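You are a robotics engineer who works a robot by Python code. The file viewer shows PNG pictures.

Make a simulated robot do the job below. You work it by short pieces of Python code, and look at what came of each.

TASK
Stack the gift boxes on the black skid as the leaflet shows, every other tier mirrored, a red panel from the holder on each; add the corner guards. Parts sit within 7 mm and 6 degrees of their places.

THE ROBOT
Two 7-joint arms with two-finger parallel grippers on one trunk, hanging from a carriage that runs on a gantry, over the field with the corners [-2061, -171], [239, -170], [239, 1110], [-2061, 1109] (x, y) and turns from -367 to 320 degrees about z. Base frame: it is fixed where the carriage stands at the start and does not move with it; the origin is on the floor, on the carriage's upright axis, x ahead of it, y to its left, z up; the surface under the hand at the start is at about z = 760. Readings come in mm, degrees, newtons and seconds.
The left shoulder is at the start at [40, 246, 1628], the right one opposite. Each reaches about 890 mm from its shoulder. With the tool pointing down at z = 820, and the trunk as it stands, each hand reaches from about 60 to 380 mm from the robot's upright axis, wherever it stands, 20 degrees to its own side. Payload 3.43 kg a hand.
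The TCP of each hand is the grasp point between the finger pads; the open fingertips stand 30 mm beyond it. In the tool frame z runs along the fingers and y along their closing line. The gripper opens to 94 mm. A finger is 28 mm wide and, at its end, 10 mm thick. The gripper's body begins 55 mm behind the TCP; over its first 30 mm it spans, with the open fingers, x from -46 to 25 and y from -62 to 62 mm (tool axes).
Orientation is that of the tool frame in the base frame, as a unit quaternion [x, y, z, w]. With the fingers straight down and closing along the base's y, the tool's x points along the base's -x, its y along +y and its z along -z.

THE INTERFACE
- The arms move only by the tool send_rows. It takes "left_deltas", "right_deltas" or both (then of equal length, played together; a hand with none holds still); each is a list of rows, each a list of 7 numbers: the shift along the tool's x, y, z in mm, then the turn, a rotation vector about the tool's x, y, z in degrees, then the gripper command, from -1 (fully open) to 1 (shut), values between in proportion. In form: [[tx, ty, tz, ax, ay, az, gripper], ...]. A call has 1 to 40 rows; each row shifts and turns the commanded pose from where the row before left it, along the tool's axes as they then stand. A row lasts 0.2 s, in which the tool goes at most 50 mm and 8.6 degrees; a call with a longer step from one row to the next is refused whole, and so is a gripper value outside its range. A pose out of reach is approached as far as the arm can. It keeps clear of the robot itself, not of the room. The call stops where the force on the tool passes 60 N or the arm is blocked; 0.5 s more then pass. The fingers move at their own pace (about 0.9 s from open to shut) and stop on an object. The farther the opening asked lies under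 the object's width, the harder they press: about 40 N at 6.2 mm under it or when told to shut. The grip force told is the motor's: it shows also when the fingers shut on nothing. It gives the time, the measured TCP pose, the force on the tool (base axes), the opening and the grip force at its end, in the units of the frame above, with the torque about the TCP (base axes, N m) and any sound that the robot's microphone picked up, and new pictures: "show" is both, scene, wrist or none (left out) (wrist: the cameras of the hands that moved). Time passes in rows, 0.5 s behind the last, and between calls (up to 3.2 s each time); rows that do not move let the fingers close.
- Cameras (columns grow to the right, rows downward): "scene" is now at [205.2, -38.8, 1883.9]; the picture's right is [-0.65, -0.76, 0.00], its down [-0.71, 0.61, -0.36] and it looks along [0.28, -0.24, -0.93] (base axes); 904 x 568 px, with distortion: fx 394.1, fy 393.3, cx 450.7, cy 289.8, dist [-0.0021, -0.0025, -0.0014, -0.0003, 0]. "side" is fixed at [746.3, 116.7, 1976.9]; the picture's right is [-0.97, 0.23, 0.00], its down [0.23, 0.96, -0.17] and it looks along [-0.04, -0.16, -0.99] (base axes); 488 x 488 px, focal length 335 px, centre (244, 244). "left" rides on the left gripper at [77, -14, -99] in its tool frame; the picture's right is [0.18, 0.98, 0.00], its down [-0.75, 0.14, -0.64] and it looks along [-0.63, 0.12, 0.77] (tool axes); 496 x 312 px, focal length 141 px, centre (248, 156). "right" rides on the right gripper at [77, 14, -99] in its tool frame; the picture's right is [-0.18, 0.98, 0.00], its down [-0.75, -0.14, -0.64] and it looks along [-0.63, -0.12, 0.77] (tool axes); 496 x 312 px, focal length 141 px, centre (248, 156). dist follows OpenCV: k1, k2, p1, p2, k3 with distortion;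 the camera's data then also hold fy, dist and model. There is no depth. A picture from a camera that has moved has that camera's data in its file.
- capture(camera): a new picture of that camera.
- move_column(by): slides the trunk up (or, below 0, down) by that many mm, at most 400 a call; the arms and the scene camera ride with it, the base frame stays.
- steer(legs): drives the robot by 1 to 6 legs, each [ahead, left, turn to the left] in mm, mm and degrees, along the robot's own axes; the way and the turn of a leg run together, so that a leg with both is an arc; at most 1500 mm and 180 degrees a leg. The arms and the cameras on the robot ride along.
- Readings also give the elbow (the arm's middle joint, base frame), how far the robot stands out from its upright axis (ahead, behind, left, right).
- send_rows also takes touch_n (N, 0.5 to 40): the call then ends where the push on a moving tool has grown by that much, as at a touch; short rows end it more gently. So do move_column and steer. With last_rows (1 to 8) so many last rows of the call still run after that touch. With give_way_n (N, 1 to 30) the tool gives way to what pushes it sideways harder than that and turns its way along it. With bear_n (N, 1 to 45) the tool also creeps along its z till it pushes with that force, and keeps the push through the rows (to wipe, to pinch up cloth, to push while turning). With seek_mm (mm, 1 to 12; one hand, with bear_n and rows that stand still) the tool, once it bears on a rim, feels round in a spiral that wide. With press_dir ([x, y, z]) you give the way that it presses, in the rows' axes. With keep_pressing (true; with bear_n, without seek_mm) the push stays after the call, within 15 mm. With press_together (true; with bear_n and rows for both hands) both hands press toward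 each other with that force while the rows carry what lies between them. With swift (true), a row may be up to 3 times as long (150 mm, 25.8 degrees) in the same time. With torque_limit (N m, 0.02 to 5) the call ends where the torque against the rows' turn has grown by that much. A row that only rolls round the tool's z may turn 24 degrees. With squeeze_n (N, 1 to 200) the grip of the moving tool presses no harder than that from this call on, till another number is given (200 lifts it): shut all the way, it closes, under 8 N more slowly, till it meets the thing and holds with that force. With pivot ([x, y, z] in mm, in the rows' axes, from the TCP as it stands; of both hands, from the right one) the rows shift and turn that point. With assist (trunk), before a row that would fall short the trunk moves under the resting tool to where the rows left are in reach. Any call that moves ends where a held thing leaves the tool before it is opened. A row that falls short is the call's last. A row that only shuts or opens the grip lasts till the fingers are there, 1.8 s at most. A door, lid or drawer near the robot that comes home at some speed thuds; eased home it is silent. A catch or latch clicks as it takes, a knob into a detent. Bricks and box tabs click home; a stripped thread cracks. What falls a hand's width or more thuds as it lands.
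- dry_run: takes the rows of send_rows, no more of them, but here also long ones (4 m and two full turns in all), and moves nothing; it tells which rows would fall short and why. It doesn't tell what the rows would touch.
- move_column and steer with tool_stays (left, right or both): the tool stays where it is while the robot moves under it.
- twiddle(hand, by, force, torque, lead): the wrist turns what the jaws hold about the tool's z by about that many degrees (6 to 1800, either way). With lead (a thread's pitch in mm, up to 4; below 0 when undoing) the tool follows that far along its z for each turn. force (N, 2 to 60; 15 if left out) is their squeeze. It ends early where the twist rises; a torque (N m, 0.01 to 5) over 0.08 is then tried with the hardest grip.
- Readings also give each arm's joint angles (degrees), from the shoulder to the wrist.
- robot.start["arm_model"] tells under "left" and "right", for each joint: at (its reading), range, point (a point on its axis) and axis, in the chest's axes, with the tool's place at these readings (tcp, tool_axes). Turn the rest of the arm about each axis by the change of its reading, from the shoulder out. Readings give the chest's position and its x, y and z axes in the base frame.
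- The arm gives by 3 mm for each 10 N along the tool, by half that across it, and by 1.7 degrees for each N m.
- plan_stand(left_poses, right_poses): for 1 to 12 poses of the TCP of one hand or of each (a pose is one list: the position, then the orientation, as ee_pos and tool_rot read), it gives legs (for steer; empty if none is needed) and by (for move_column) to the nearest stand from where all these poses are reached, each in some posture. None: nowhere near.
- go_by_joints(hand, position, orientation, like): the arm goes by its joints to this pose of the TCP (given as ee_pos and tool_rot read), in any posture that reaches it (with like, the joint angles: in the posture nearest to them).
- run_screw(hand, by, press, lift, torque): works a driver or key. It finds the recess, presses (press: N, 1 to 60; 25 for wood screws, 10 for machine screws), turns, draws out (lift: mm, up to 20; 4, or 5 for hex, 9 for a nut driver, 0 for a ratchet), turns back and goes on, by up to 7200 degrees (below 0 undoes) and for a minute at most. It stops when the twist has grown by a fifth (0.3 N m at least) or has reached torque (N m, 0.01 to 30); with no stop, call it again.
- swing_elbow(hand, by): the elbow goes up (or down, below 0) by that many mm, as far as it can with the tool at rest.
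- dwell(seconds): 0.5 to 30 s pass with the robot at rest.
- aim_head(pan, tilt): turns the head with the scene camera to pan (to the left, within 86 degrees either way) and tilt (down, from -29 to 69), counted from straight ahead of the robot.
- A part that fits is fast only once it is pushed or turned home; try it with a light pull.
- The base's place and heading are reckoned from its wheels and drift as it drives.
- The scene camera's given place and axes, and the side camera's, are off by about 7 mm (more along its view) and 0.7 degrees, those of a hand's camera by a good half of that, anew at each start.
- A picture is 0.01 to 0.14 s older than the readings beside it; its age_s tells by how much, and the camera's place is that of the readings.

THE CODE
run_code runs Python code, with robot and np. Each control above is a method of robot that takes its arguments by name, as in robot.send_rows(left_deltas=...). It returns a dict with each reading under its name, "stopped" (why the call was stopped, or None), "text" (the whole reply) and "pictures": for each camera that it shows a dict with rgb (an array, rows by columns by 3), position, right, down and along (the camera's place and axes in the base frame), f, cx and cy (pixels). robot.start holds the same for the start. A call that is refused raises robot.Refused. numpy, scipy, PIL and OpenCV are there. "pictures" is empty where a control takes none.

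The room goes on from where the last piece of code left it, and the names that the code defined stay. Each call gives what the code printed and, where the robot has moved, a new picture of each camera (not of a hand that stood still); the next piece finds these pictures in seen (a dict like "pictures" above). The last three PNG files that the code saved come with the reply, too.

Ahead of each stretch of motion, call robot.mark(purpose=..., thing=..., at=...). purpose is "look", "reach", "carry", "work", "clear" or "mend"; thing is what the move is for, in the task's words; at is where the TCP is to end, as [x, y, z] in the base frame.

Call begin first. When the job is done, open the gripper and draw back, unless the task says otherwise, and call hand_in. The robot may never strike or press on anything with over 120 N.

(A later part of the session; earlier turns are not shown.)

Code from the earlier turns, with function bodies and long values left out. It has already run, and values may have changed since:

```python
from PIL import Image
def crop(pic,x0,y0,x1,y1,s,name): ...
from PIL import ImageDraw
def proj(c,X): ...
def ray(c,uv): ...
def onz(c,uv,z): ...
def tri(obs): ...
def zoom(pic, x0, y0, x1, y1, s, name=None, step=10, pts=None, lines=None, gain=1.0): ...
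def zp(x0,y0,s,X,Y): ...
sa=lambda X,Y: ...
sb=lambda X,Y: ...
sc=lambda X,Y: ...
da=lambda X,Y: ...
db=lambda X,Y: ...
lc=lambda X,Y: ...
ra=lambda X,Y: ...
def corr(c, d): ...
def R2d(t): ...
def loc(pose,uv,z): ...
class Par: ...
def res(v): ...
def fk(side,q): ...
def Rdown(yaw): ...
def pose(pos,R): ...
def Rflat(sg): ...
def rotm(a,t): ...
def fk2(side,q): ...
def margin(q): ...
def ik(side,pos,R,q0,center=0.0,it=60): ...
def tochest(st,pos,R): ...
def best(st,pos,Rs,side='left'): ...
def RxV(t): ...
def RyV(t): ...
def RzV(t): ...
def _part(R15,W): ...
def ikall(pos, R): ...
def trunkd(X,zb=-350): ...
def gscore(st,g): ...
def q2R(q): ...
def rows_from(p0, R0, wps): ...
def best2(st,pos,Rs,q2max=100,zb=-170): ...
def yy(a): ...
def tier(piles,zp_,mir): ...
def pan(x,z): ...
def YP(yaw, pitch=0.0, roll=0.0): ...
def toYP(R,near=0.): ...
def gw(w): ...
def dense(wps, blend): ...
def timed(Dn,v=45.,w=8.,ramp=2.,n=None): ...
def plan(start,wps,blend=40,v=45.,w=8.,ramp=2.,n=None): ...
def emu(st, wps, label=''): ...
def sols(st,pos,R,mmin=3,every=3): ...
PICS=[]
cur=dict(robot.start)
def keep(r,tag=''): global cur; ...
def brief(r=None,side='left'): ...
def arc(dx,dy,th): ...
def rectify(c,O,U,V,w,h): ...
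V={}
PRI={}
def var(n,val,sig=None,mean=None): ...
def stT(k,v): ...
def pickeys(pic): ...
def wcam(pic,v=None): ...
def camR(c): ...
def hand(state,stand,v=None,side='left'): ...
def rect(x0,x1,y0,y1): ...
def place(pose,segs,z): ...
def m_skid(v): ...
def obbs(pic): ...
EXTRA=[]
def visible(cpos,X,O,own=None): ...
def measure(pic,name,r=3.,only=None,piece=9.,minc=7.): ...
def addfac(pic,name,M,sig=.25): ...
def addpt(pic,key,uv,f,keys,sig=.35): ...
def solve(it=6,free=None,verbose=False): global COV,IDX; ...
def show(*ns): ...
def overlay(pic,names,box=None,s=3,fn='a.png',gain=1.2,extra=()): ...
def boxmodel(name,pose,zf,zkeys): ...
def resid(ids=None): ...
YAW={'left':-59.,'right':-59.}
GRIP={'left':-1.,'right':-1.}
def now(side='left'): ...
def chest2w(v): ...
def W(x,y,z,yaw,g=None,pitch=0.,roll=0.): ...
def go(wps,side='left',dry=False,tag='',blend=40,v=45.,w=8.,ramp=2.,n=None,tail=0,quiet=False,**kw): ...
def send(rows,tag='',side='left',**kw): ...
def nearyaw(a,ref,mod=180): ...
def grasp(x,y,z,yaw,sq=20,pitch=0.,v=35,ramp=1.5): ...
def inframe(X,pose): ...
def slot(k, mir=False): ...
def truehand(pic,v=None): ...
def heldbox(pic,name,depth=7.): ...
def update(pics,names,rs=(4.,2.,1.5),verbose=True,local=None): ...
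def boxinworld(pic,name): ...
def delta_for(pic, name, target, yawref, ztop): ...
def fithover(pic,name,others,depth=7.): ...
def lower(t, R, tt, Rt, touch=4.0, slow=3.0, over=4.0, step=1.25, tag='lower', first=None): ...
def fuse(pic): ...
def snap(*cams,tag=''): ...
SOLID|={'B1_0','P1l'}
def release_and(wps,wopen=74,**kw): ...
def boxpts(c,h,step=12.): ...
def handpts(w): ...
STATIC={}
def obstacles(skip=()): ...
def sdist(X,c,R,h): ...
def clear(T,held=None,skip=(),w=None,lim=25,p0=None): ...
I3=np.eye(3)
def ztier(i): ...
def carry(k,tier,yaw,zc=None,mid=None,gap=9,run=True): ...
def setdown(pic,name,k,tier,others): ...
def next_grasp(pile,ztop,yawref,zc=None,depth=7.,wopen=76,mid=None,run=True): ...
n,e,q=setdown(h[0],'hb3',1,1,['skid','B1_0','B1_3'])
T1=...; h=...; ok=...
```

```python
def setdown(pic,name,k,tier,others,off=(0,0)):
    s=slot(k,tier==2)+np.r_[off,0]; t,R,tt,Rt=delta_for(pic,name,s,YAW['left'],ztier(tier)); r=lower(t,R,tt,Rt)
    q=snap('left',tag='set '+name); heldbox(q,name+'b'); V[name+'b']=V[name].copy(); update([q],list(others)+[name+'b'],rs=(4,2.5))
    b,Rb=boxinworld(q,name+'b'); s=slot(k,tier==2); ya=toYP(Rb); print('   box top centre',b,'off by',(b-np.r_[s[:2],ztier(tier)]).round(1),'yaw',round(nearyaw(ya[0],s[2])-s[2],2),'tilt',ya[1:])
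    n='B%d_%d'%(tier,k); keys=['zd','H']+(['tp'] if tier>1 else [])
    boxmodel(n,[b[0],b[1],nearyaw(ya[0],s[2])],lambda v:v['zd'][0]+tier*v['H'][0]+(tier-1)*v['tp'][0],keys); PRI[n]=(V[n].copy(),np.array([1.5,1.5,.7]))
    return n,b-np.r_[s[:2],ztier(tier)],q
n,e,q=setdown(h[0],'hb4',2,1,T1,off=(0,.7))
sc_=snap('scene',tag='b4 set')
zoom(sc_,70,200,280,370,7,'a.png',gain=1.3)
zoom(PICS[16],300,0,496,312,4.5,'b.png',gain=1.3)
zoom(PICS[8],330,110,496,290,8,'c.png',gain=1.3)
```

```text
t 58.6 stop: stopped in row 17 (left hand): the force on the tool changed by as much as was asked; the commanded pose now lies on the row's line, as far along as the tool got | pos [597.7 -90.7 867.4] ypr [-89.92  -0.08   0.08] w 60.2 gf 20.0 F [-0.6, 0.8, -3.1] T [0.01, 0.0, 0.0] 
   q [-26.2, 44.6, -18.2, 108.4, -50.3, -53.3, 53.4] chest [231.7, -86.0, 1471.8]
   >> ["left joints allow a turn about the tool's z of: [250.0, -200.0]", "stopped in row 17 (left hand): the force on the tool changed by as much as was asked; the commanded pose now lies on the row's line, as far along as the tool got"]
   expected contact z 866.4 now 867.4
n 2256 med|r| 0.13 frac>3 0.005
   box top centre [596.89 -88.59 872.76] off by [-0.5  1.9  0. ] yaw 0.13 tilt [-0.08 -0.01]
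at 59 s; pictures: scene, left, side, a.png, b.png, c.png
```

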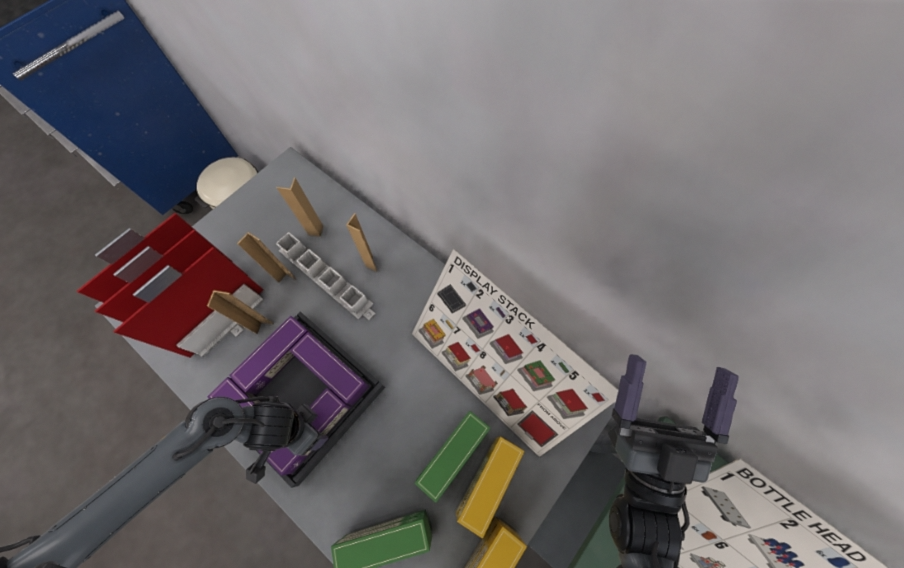

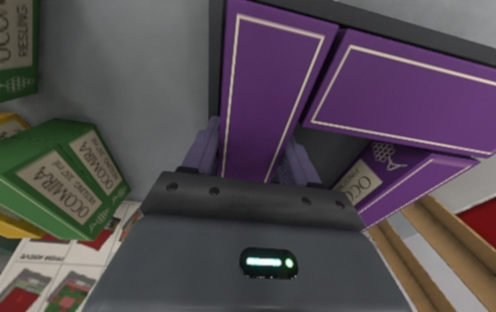

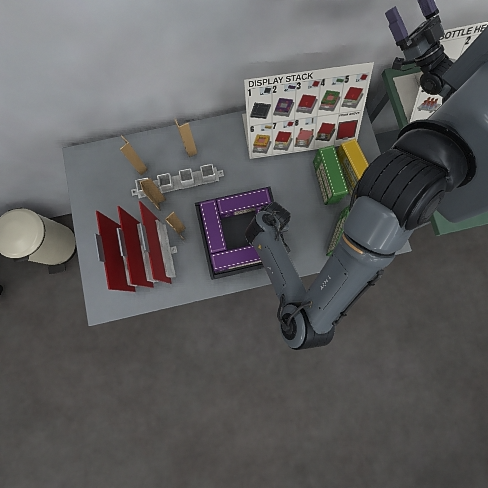

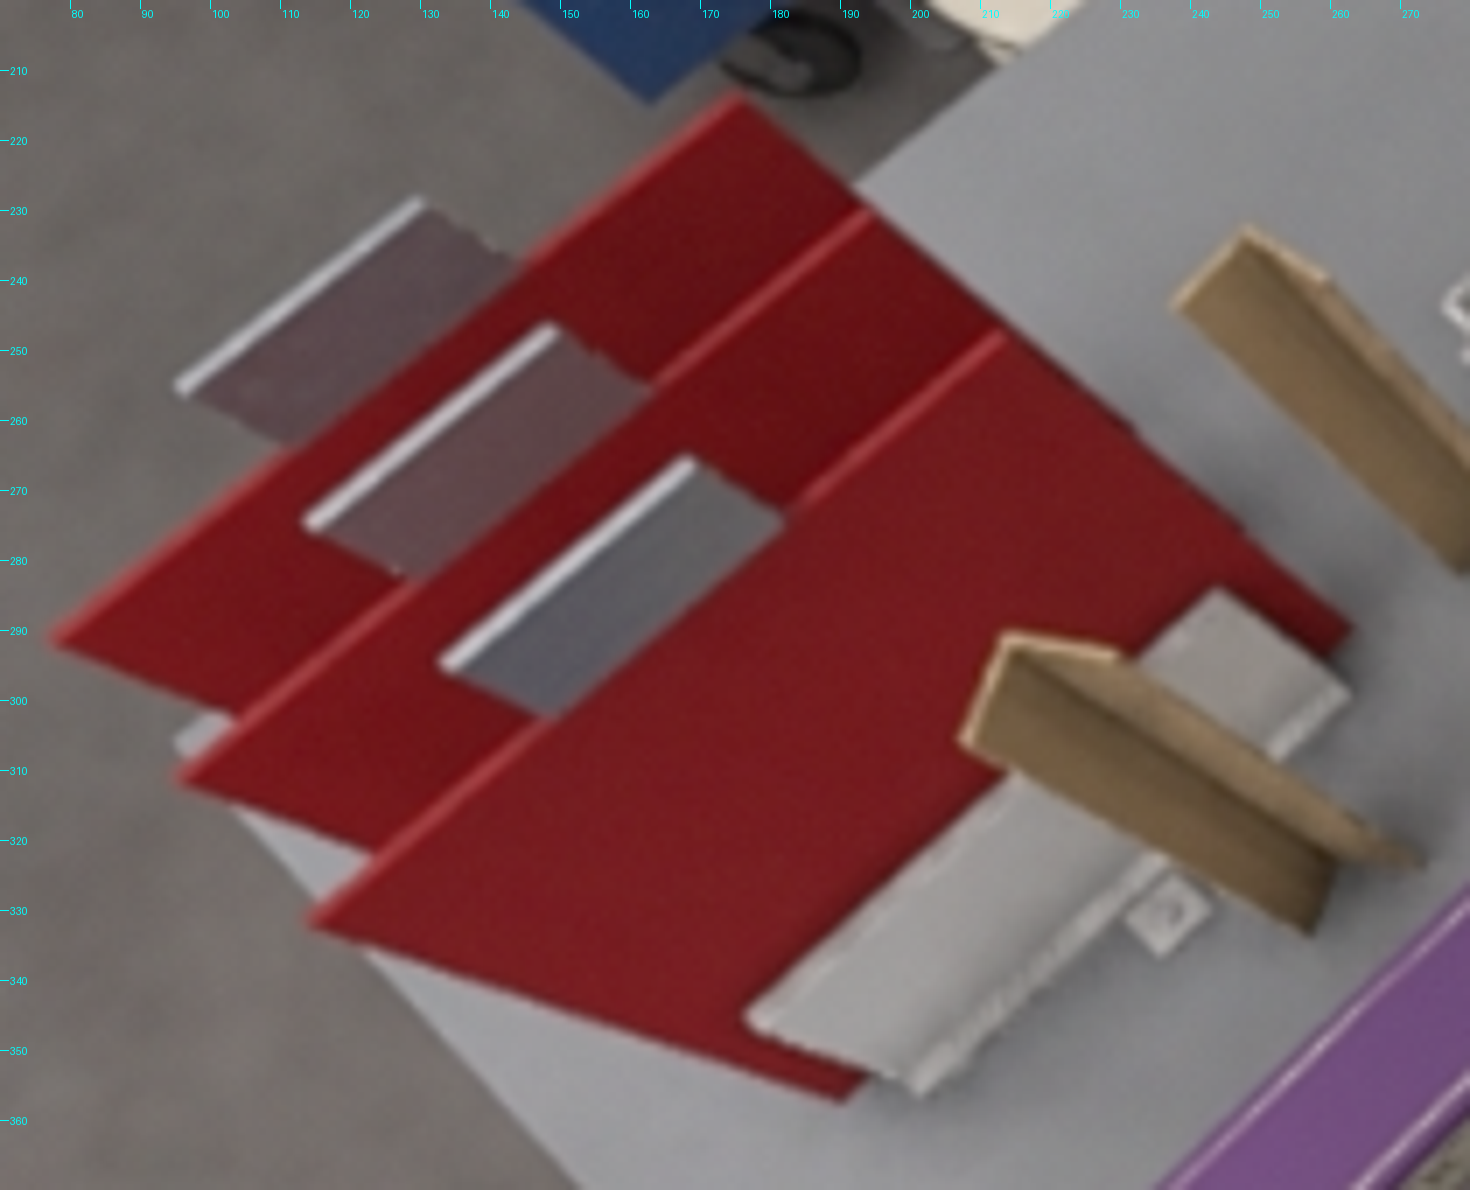

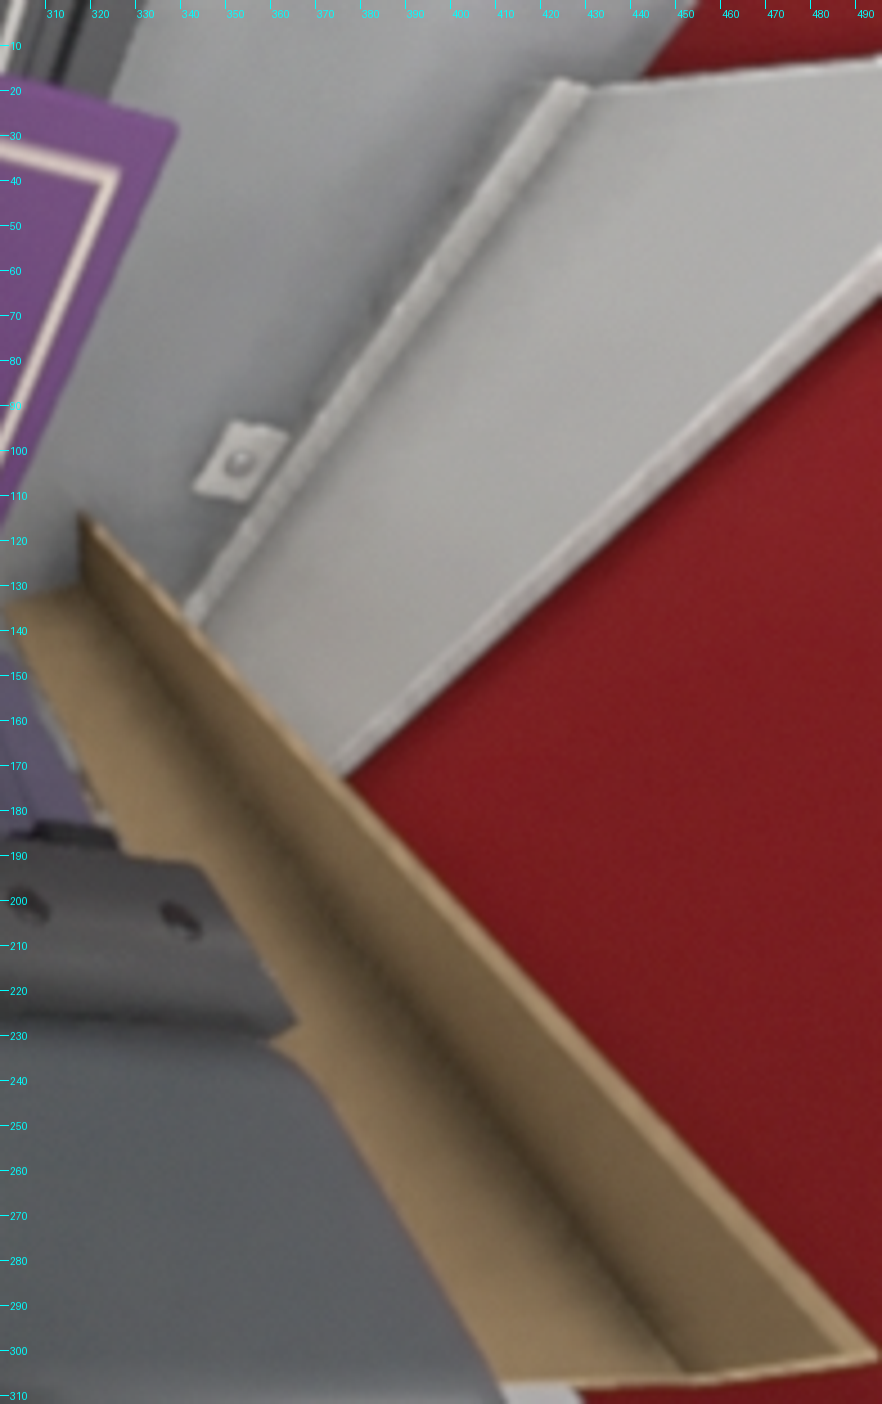

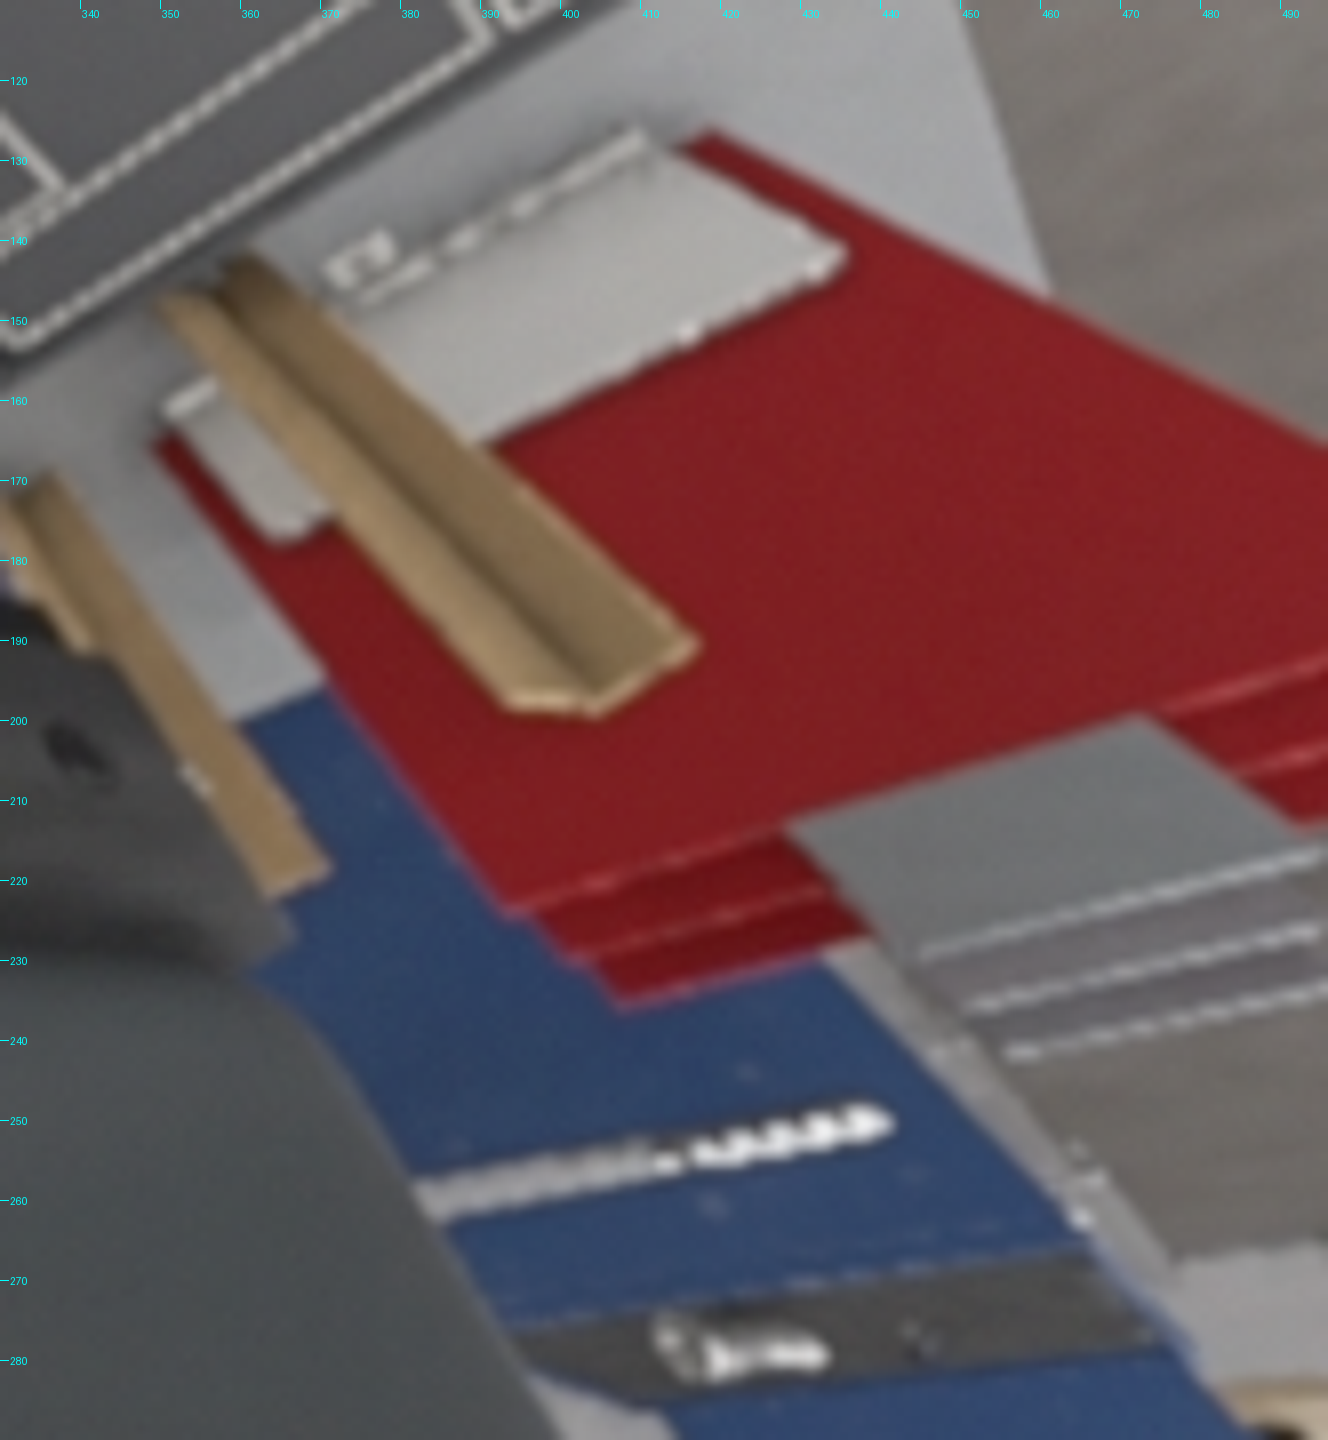

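```python
def ortho(pic,cx,cy,z,half=35,s=8,grid=10,gain=1.8,origin=None):
    c=wcam(pic); n=int(2*half*s); im=rectify(c,np.array([cx-half,cy+half,z]),np.array([2*half,0,0.]),np.array([0,-2*half,0.]),n,n)
    im=Image.fromarray(np.clip(255*(im/255.)**(1/gain),0,255).astype(np.uint8)); d=ImageDraw.Draw(im); ox,oy=origin if origin is not None else V['sk'][:2]
    for k in range(-600,601,grid):
        X=(ox+k-(cx-half))*s; Y=((cy+half)-(oy+k))*s
        if 0<X<n: d.line([(X,0),(X,10)],fill=(0,255,255)); d.line([(X,n-10),(X,n)],fill=(0,255,255)); d.text((X+2,10),str(k),fill=(0,255,255))
        if 0<Y<n: d.line([(0,Y),(10,Y)],fill=(0,255,255)); d.line([(n-10,Y),(n,Y)],fill=(0,255,255)); d.text((12,Y-5),str(k),fill=(0,255,255))
    d.text((n/2,n-25),'pic %d cam %s'%(pic['id'],(c['position']-[ox,oy,z]).round()),fill=(255,255,0))
    return im
def tile(ims,nc,fn):
    w,h_=ims[0].size; T=Image.new('RGB',(w*nc,h_*((len(ims)+nc-1)//nc)))
    for i,m in enumerate(ims): T.paste(m,((i%nc)*w,(i//nc)*h_))
    T.save(fn)
print([(q['id'],q['tag']) for q in PICS if q['cam']=='left'])
sx,sy=V['sk'][:2]; zd=V['zd'][0]
tile([ortho(PICS[6],sx-112,sy-112,zd,s=7),ortho(PICS[26],sx-112,sy+112,zd,s=7),ortho(PICS[23],sx-112,sy+112,zd,s=7),ortho(PICS[8],sx-112,sy+112,zd,s=7),ortho(PICS[19],sx+112,sy+60,zd,s=7),ortho(PICS[31],sx+112,sy+112,zd,s=7)],3,'a.png')
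```

```text
[(2, 'start'), (6, 'after drive'), (8, 'over P1 high'), (11, 'over P1'), (14, 'grip P1 top'), (15, 'grip P1 top b'), (16, 'hover b1'), (19, 'set b1'), (20, 'over P1l'), (23, 'hover b2'), (26, 'set hb2'), (27, 'hover b3'), (30, 'set hb3'), (31, 'hover b4'), (34, 'set hb4')]
at 59 s; pictures: a.png
```

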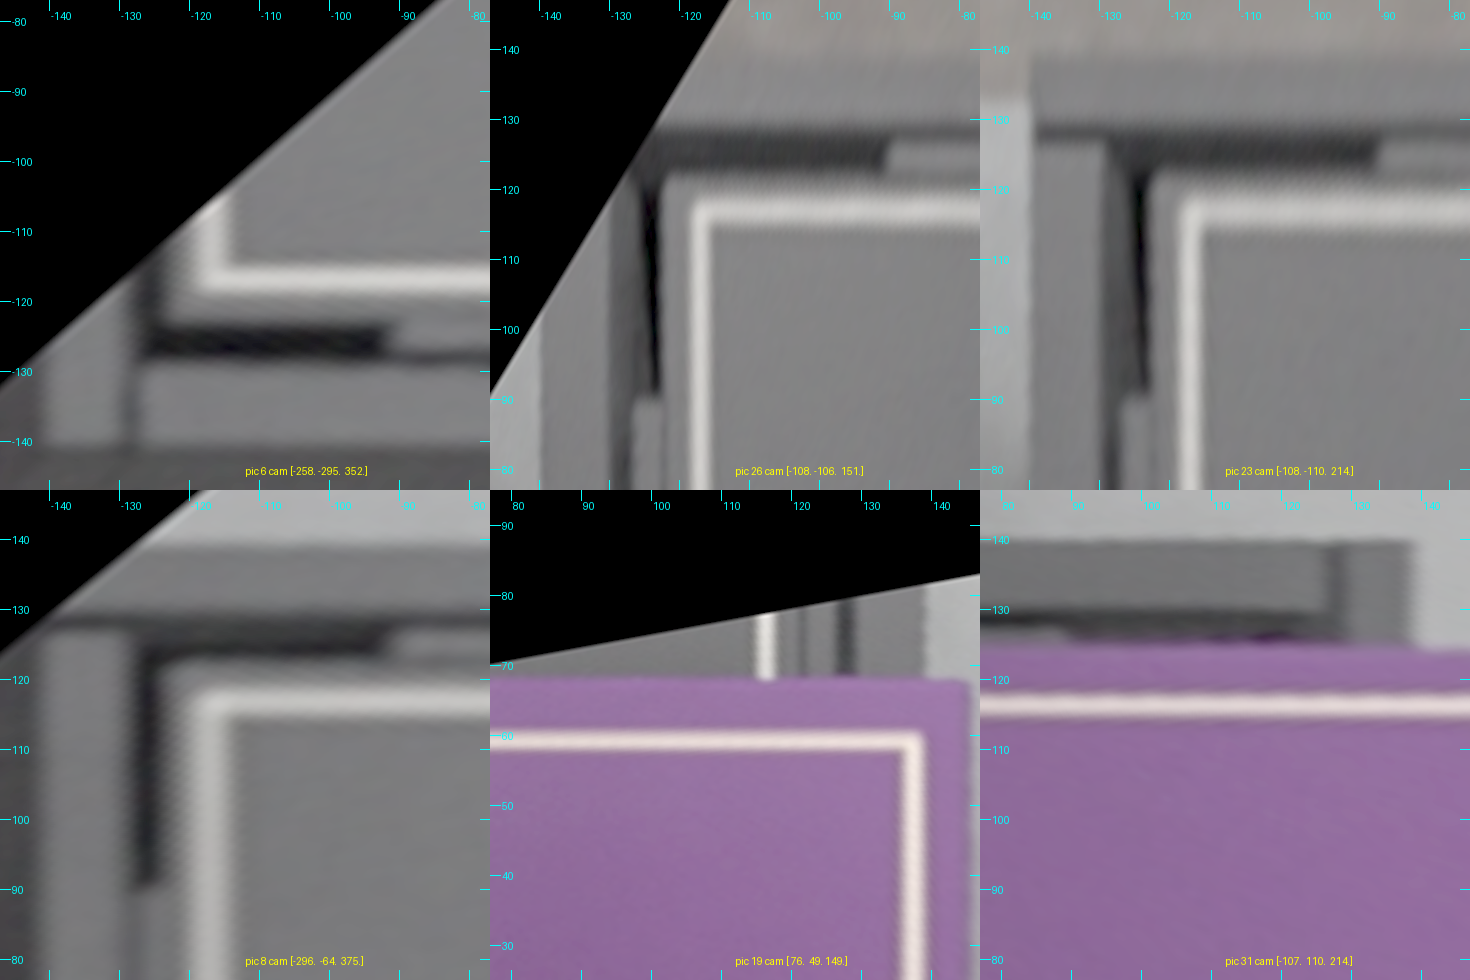

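```python
c=wcam(sc_); t,R=hand(cur,1,side='right')
Ls=[proj(c,[t+R@[x,s*47,z] for z in (-55,30)]) for s in (1,-1) for x in (14,-14)]+[proj(c,[t+R@[-14,s*47,z] for s in (1,-1)]) for z in (0,30)]
zoom(sc_,600,340,750,490,9,'a.png',gain=1.5,lines=Ls)
z1=lambda X,Y: zp(70,200,7,X,Y); z8=lambda X,Y: zp(330,110,8,X,Y)
c8=wcam(PICS[8]); cD=wcam(PICS[1]); c0=wcam(PICS[0])
for nme,o in {'wall top L':[(c,z1(745,1018)),(c8,z8(845,255)),(c0,sa(437,823))],'pan bot L':[(c,z1(845,1104)),(c8,z8(712,124)),(cD,da(700,1104))],'pan bot R':[(c,z1(1353,628)),(c8,z8(150,443))],
   'pan top R':[(c,z1(1005,340)),(c8,z8(500,910))],'tab base R':[(c,z1(787,522)),(c8,z8(780,824))],'tab base L':[(c,z1(553,718)),(c8,z8(1142,712))],'tab top R':[(c,z1(692,462)),(c8,z8(918,955)),(cD,da(512,738))],'tab top L':[(c,z1(445,665)),(cD,da(546,905))]}.items():
    X,e=tri(o); print(nme,X.round(1),np.abs(e).max())
q=PICS[20]; c2=wcam(q); t,R=truehand(q); w=q['state']['left_width']/2
Ls=[proj(c2,[t+R@[x,s*w,z] for z in (-55,30)]) for s in (1,-1) for x in (14,-14)]+[proj(c2,[t+R@[x,s*w,z] for x in (14,-14)]) for z in (0,30) for s in (1,-1)]
zoom(q,160,100,340,200,8,'b.png',gain=1.6,lines=Ls)
```

```text
wall top L [972.7 -18.5 845. ] 0.36
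pan bot L [973.4  -0.2 767. ] 0.61
pan bot R [ 975.1 -237.2  767.3] 0.41
pan top R [ 971.2 -238.9 1007.7] 0.2
tab base R [ 972.7 -160.3 1007. ] 0.01
tab base L [ 974.1  -79.2 1006.1] 0.77
tab top R [ 973.3 -160.  1047.9] 0.24
tab top L [ 972.9  -79.7 1047.5] 0.86
at 59 s; pictures: a.png, b.png
```

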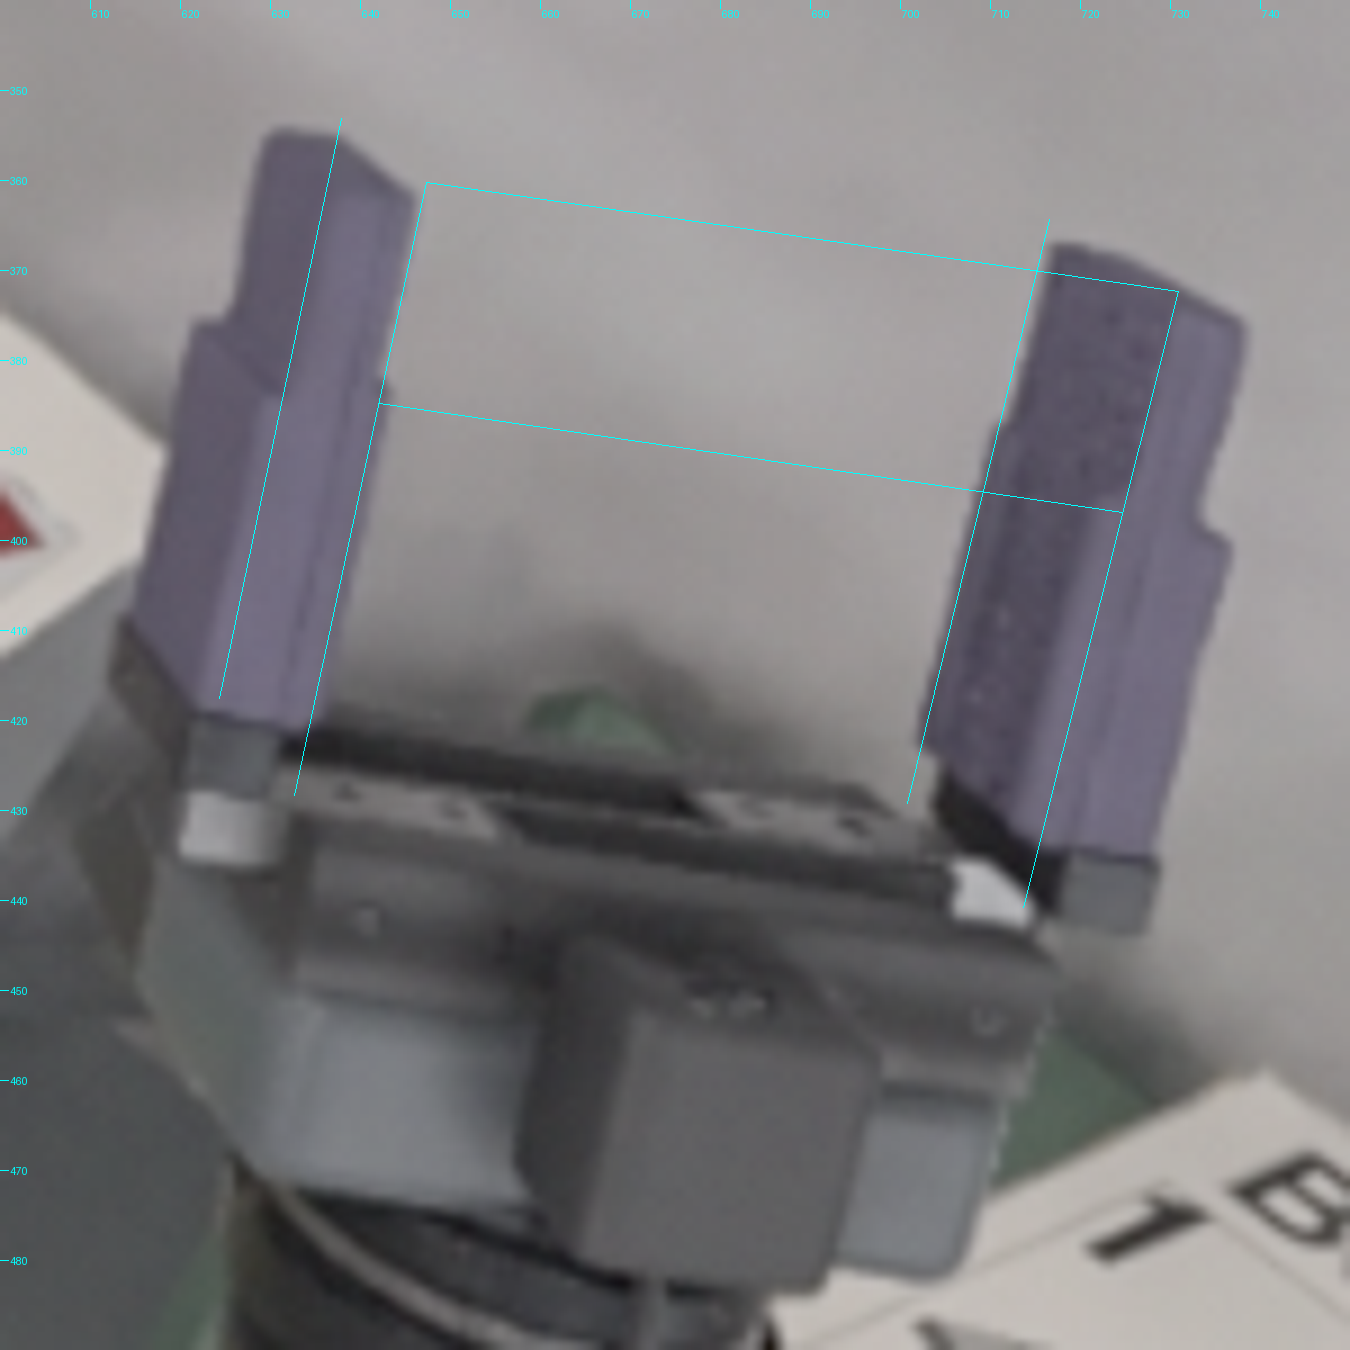

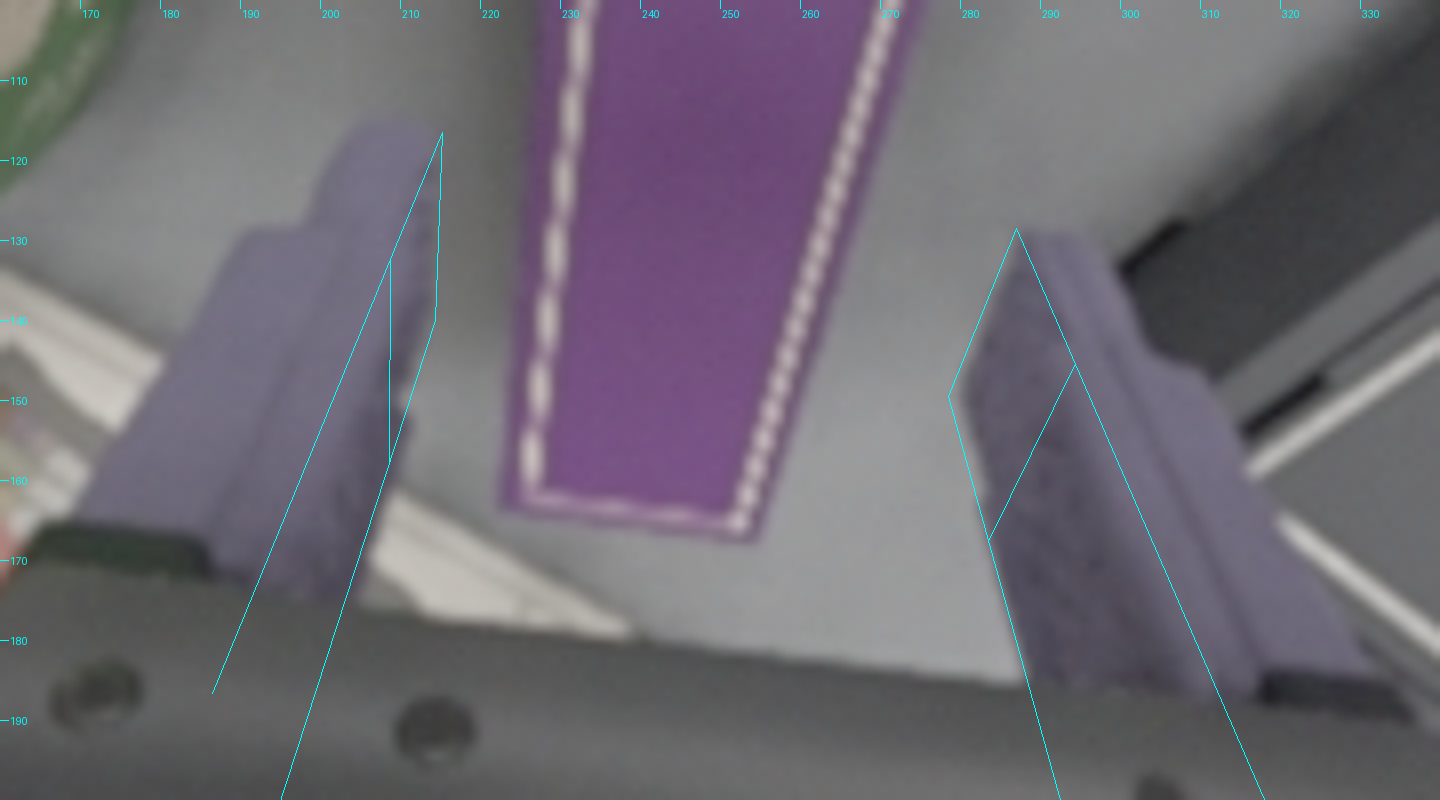

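```python
def dry(wps,dz=0,label='',p0=None):
    p0=now() if p0 is None else p0
    rows=rows_from(p0[:3],YP(*p0[3:6]),[(np.array(w_[:3])-[0,0,dz],YP(*w_[3:6]),w_[6]) for w_ in wps])
    d=robot.dry_run(left_deltas=rows)['text']; print(label,d); return 'every row' in d
for i,x in ((1,973.),(2,1038.),(3,1103.)):
    STATIC['panel%d'%i]=(np.array([x,-119.7,887.]),I3,np.array([3,119.5,120.])); STATIC['tab%d'%i]=(np.array([x,-119.7,1027.]),I3,np.array([3,40.5,20.5]))
STATIC['holder']=(np.array([1040,-119.7,802.]),I3,np.array([78,102,43.]))
HP=np.vstack([boxpts(np.array([0,0,33+119.5]),np.array([119.5,2.5,119.5]),15),boxpts(np.array([0,0,13.]),np.array([40,2.5,20]),10)])
def swing(x,opt,zl):
    s=1 if opt=='A' else -1; ye=-90+90*s
    return [W(x,-120,1130,-90),W(x-12,60,1130,-90),W(850,175,1115,-90+65*s,pitch=15*s),W(735,150,(1115+zl)/2,ye,pitch=60*s),W(689,33,zl,ye,pitch=90*s)]
app=[W(800,-100,1085,-90),W(973,-120,1095,-90),W(973,-120,1040,-90)]
dry(app,90,'approach')
for opt in 'AB':
    sw=swing(973,opt,990); p1=np.array(W(973,-120,1040,-90))
    T=timed(dense([p1]+sw,[20,80,80,80]),n=34); dry(app+list(T),90,opt)
    clear(T[3:],HP,skip=('panel1','tab1'),w=10,p0=T[2],lim=40)
```

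```text
approach every row is in reach
A every row is in reach
   clearance: [(-6.6, 'held', 'holder', (972, -116, 1110)), (-5.3, 'held', 'B1_1', (790, 161, 1082)), (13.5, 'held', 'B1_0', (765, 152, 1067)), (16.8, 'held', 'g4', (966, -26, 1129)), (39.8, 'held', 'skid', (816, 164, 1095))]
B every row is in reach
   clearance: [(-10.4, 'held', 'B1_1', (800, 163, 1087)), (-6.6, 'held', 'holder', (972, -116, 1110)), (15.3, 'held', 'B1_0', (765, 152, 1067)), (16.6, 'held', 'g4', (966, -26, 1129)), (34.0, 'held', 'skid', (878, 141, 1117))]
at 59 s; pictures: scene, side
```

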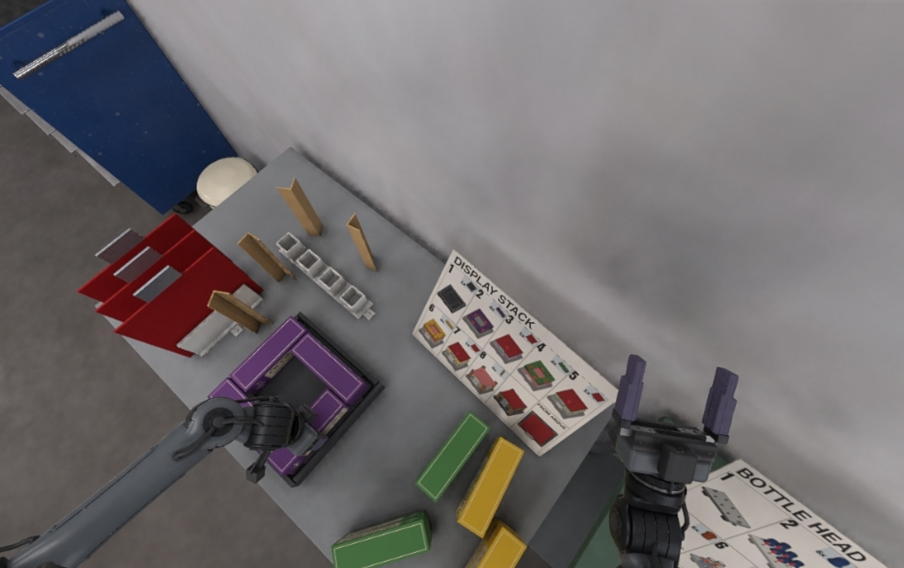

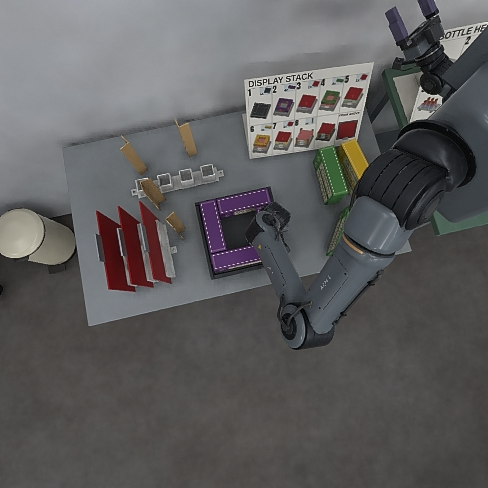

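```python
EXTRA[:]=[]; SOLID.add(n); T1=T1+[n]
p0=now(); robot.mark(purpose='clear',thing='purple gift box',at=[float(p0[0]),float(p0[1]),float(p0[2]+90)])
send([[0]*6+[gw(76)]],'open')
r=keep(robot.move_column(by=90),'col'); brief()
robot.mark(purpose='reach',thing='red panel',at=[973.,-120.,1040.])
wps=[W(760,-100,1075,-90,gw(50)),W(973,-120,1092,-90,gw(34))]
rows,T=plan(now(),wps,100); clear(T)
if go(wps,blend=100,dry=True):
    go(wps,blend=100,tag='to tab1')
    h=snap('left','scene','side',tag='over tab1'); update(h,T1+['skid'],rs=(2.5,2)); show(*T1,'sk'); print([slot(k) for k in (0,3,1,2)])
    zoom(h[0],150,0,370,200,6,'a.png')
```

```text
t 59.4 stop: None | pos [598.2 -90.7 866.6] ypr [-90.    -0.41   0.24] w 76.3 gf 0.0 F [0.5, -0.1, 0.0] T [-0.02, 0.02, 0.01] 
   q [-25.8, 44.3, -18.4, 108.3, -50.6, -54.0, 53.5] chest [231.8, -86.1, 1471.9]
   >> ["left joints allow a turn about the tool's z of: [250.0, -200.0]"]
t 61.1 stop: None | pos [598.7 -90.  956.2] ypr [-89.92  -0.32   0.49] w 76.3 gf 0.1 F [0.2, -0.6, 0.9] T [0.0, 0.03, -0.01] 
   q [-25.9, 44.4, -18.4, 108.3, -50.6, -54.0, 53.6] chest [230.6, -85.7, 1562.9]
   clearance: [(11.9, 'hand', 'tab1', (939, -116, 1089))]
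dry 12 rows: every row is in reach
t 63.8 stop: None | pos [ 974.3 -121.2 1093.4] ypr [-89.84   0.16  -0.16] w 35.6 gf 0.0 F [0.1, -0.1, -0.1] T [-0.01, 0.01, -0.01] 
   q [29.4, 61.7, -30.9, 56.5, -77.4, -20.7, 37.7] chest [232.3, -86.1, 1563.6]
   >> ["left joints allow a turn about the tool's z of: [220.0, -140.0]"]
n 2406 med|r| 0.14 frac>3 0.005
B1_0 [ 781.51 -149.35   89.96] +- [0.26 0.29 0.08]
B1_3 [ 659.17 -210.08  360.1 ] +- [0.26 0.26 0.09]
B1_1 [718.94 -27.63 179.92] +- [0.28 0.28 0.07]
B1_2 [597.22 -90.1  270.05] +- [0.3  0.37 0.16]
sk [ 689.04 -120.03   -0.  ] +- [0.24 0.26 0.05]
[array([ 780.68, -149.61,   90.  ]), array([ 659.46, -211.67,  360.  ]), array([718.62, -28.38, 180.  ]), array([597.4 , -90.45, 270.  ])]
at 64 s; pictures: scene, right, left, side, a.png
```

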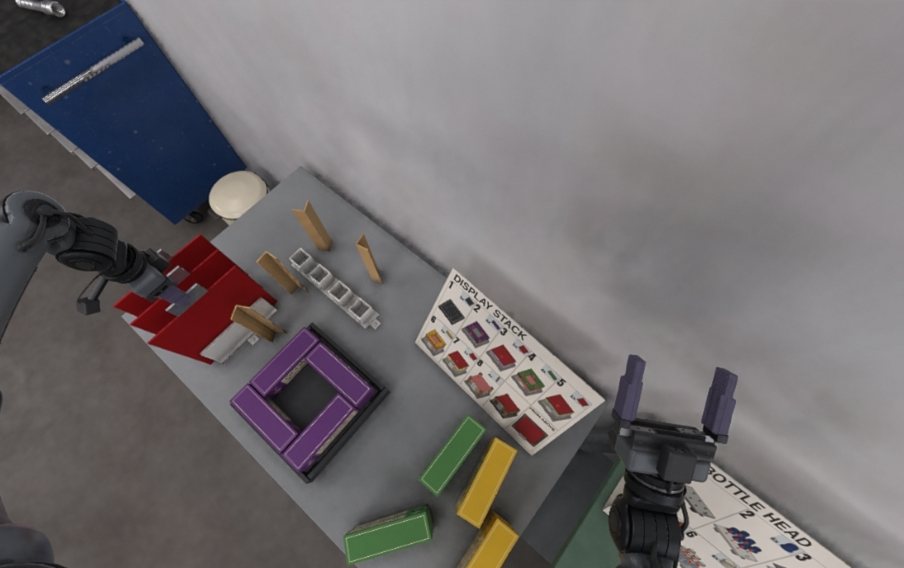

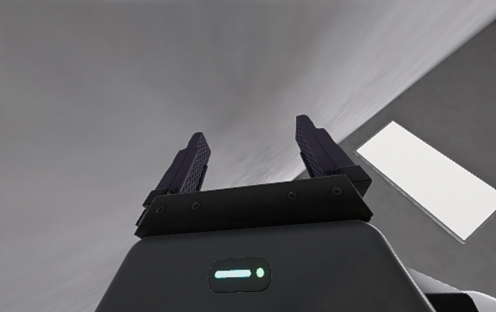

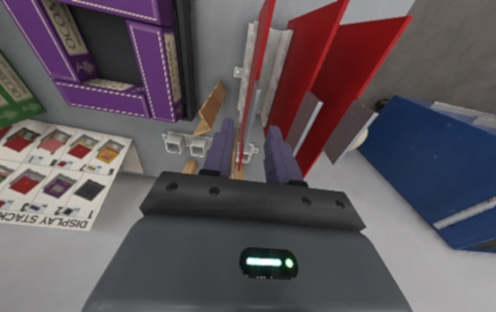

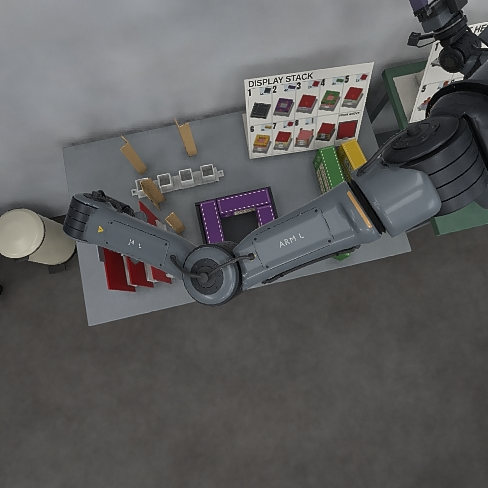

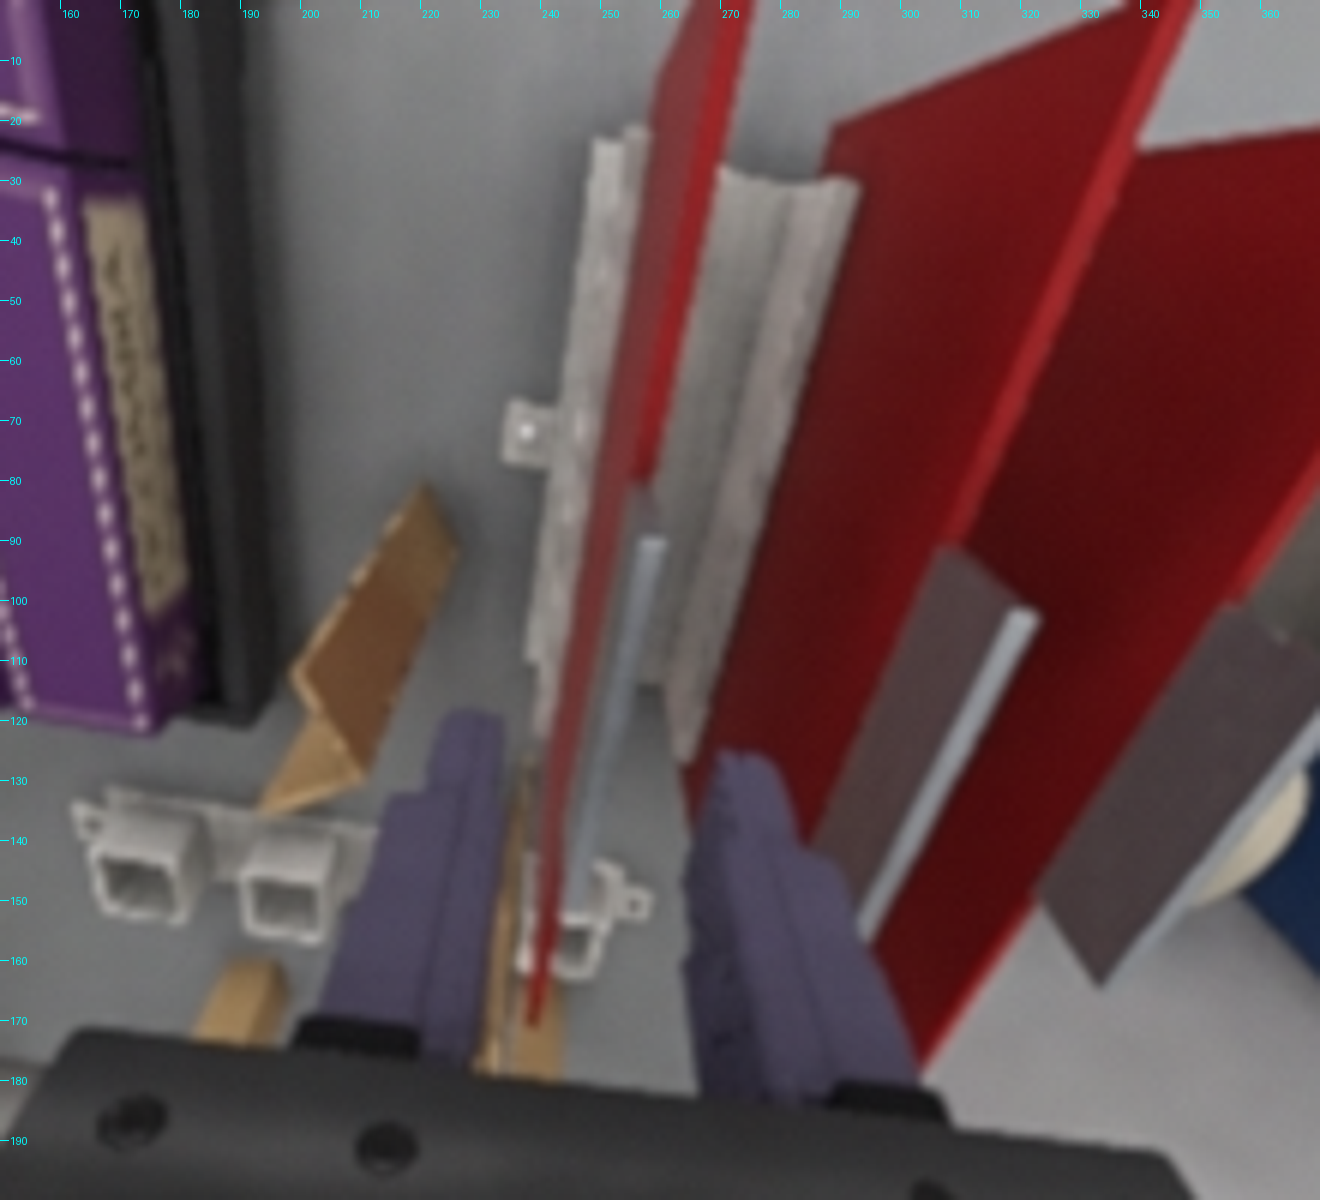

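```python
c=wcam(h[0]); zz=lambda X,Y: zp(150,0,6,X,Y)
print('tab1 top',onz(c,[zz(639,537),zz(666,539),zz(567,912),zz(586,914)],1047.5))
print('tab2 top',onz(c,[zz(1009,604),zz(1040,614)],1047.5))
print('panel1 top',onz(c,[zz(720,5),zz(754,5),zz(636,470),zz(657,472),zz(532,1025)],1007))
print('panel2 top',onz(c,[zz(1160,5),zz(1194,5),zz(950,535),zz(967,540)],1007))
print('tab2 near corner',tri([(c,zz(1024,608)),(wcam(sc_),z1(308,523))]))
print('tab1 near corner',tri([(c,zz(652,538)),(wcam(sc_),z1(443,665))]))
print('tab3 far top',tri([(c,zz(1103,988)),(wcam(sc_),z1(424,203))]))
print('tab3 near base',tri([(c,zz(1225,603)),(wcam(sc_),z1(290,455))]))
```

```text
tab1 top [[ 972.07  -80.16 1047.5 ]
 [ 976.46  -79.66 1047.5 ]
 [ 973.49 -159.23 1047.5 ]
 [ 977.74 -159.01 1047.5 ]]
tab2 top [[1036.41  -79.09 1047.5 ]
 [1042.48  -79.68 1047.5 ]]
panel1 top [[ 971.66  -15.21 1007.  ]
 [ 976.68  -14.28 1007.  ]
 [ 972.83  -78.41 1007.  ]
 [ 977.    -78.   1007.  ]
 [ 974.62 -238.85 1007.  ]]
panel2 top [[1036.53   -3.27 1007.  ]
 [1041.54   -2.34 1007.  ]
 [1039.29  -78.31 1007.  ]
 [1043.19  -78.57 1007.  ]]
tab2 near corner (array([1040.67,  -80.03, 1045.93]), [array([0.28, 0.47]), array([0.08, 0.29])])
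tab1 near corner (array([ 974.34,  -80.16, 1047.72]), [array([0.12, 0.35]), array([-0.03,  0.18])])
tab3 far top (array([1104.6 , -159.55, 1046.05]), [array([-0.14, -0.09]), array([-0.09, -0.08])])
tab3 near base (array([1102.15,  -79.7 , 1008.9 ]), [array([-0.25, -0.25]), array([-0.12, -0.2 ])])
at 64 s; pictures: none, as the robot has not moved
```

```python
def true_now(pic):
    t,R=truehand(pic); return np.r_[t,toYP(R,YAW['left']),GRIP['left']]
def grasp_from(p0,target,sq=40,v=30):
    rows,T=plan(p0,[target],v=v,ramp=1.5); YAW['left']=target[3]
    return send(rows+[[0]*6+[GRIP['left']]]+[[0]*6+[1.]],'grasp',squeeze_n=sq)
grasp_from(true_now(h[0]),W(974.8,-119.7,1041,-90),sq=200)
h=snap('left','scene','side',tag='grip tab1'); zoom(h[0],150,0,370,200,6,'a.png',gain=1.3)
```

```text
t 65.4 stop: None | pos [ 972.9 -116.9 1040.1] ypr [-90.    -0.    -0.16] w 8.8 gf 39.9 F [0.3, 0.5, 0.9] T [-0.01, 0.03, -0.01] 
   q [29.3, 57.2, -33.7, 48.0, -70.1, -20.4, 30.8] chest [232.4, -86.1, 1563.6]
   >> ["left joints allow a turn about the tool's z of: [220.0, -360.0]"]
at 65 s; pictures: scene, left, side, a.png
```

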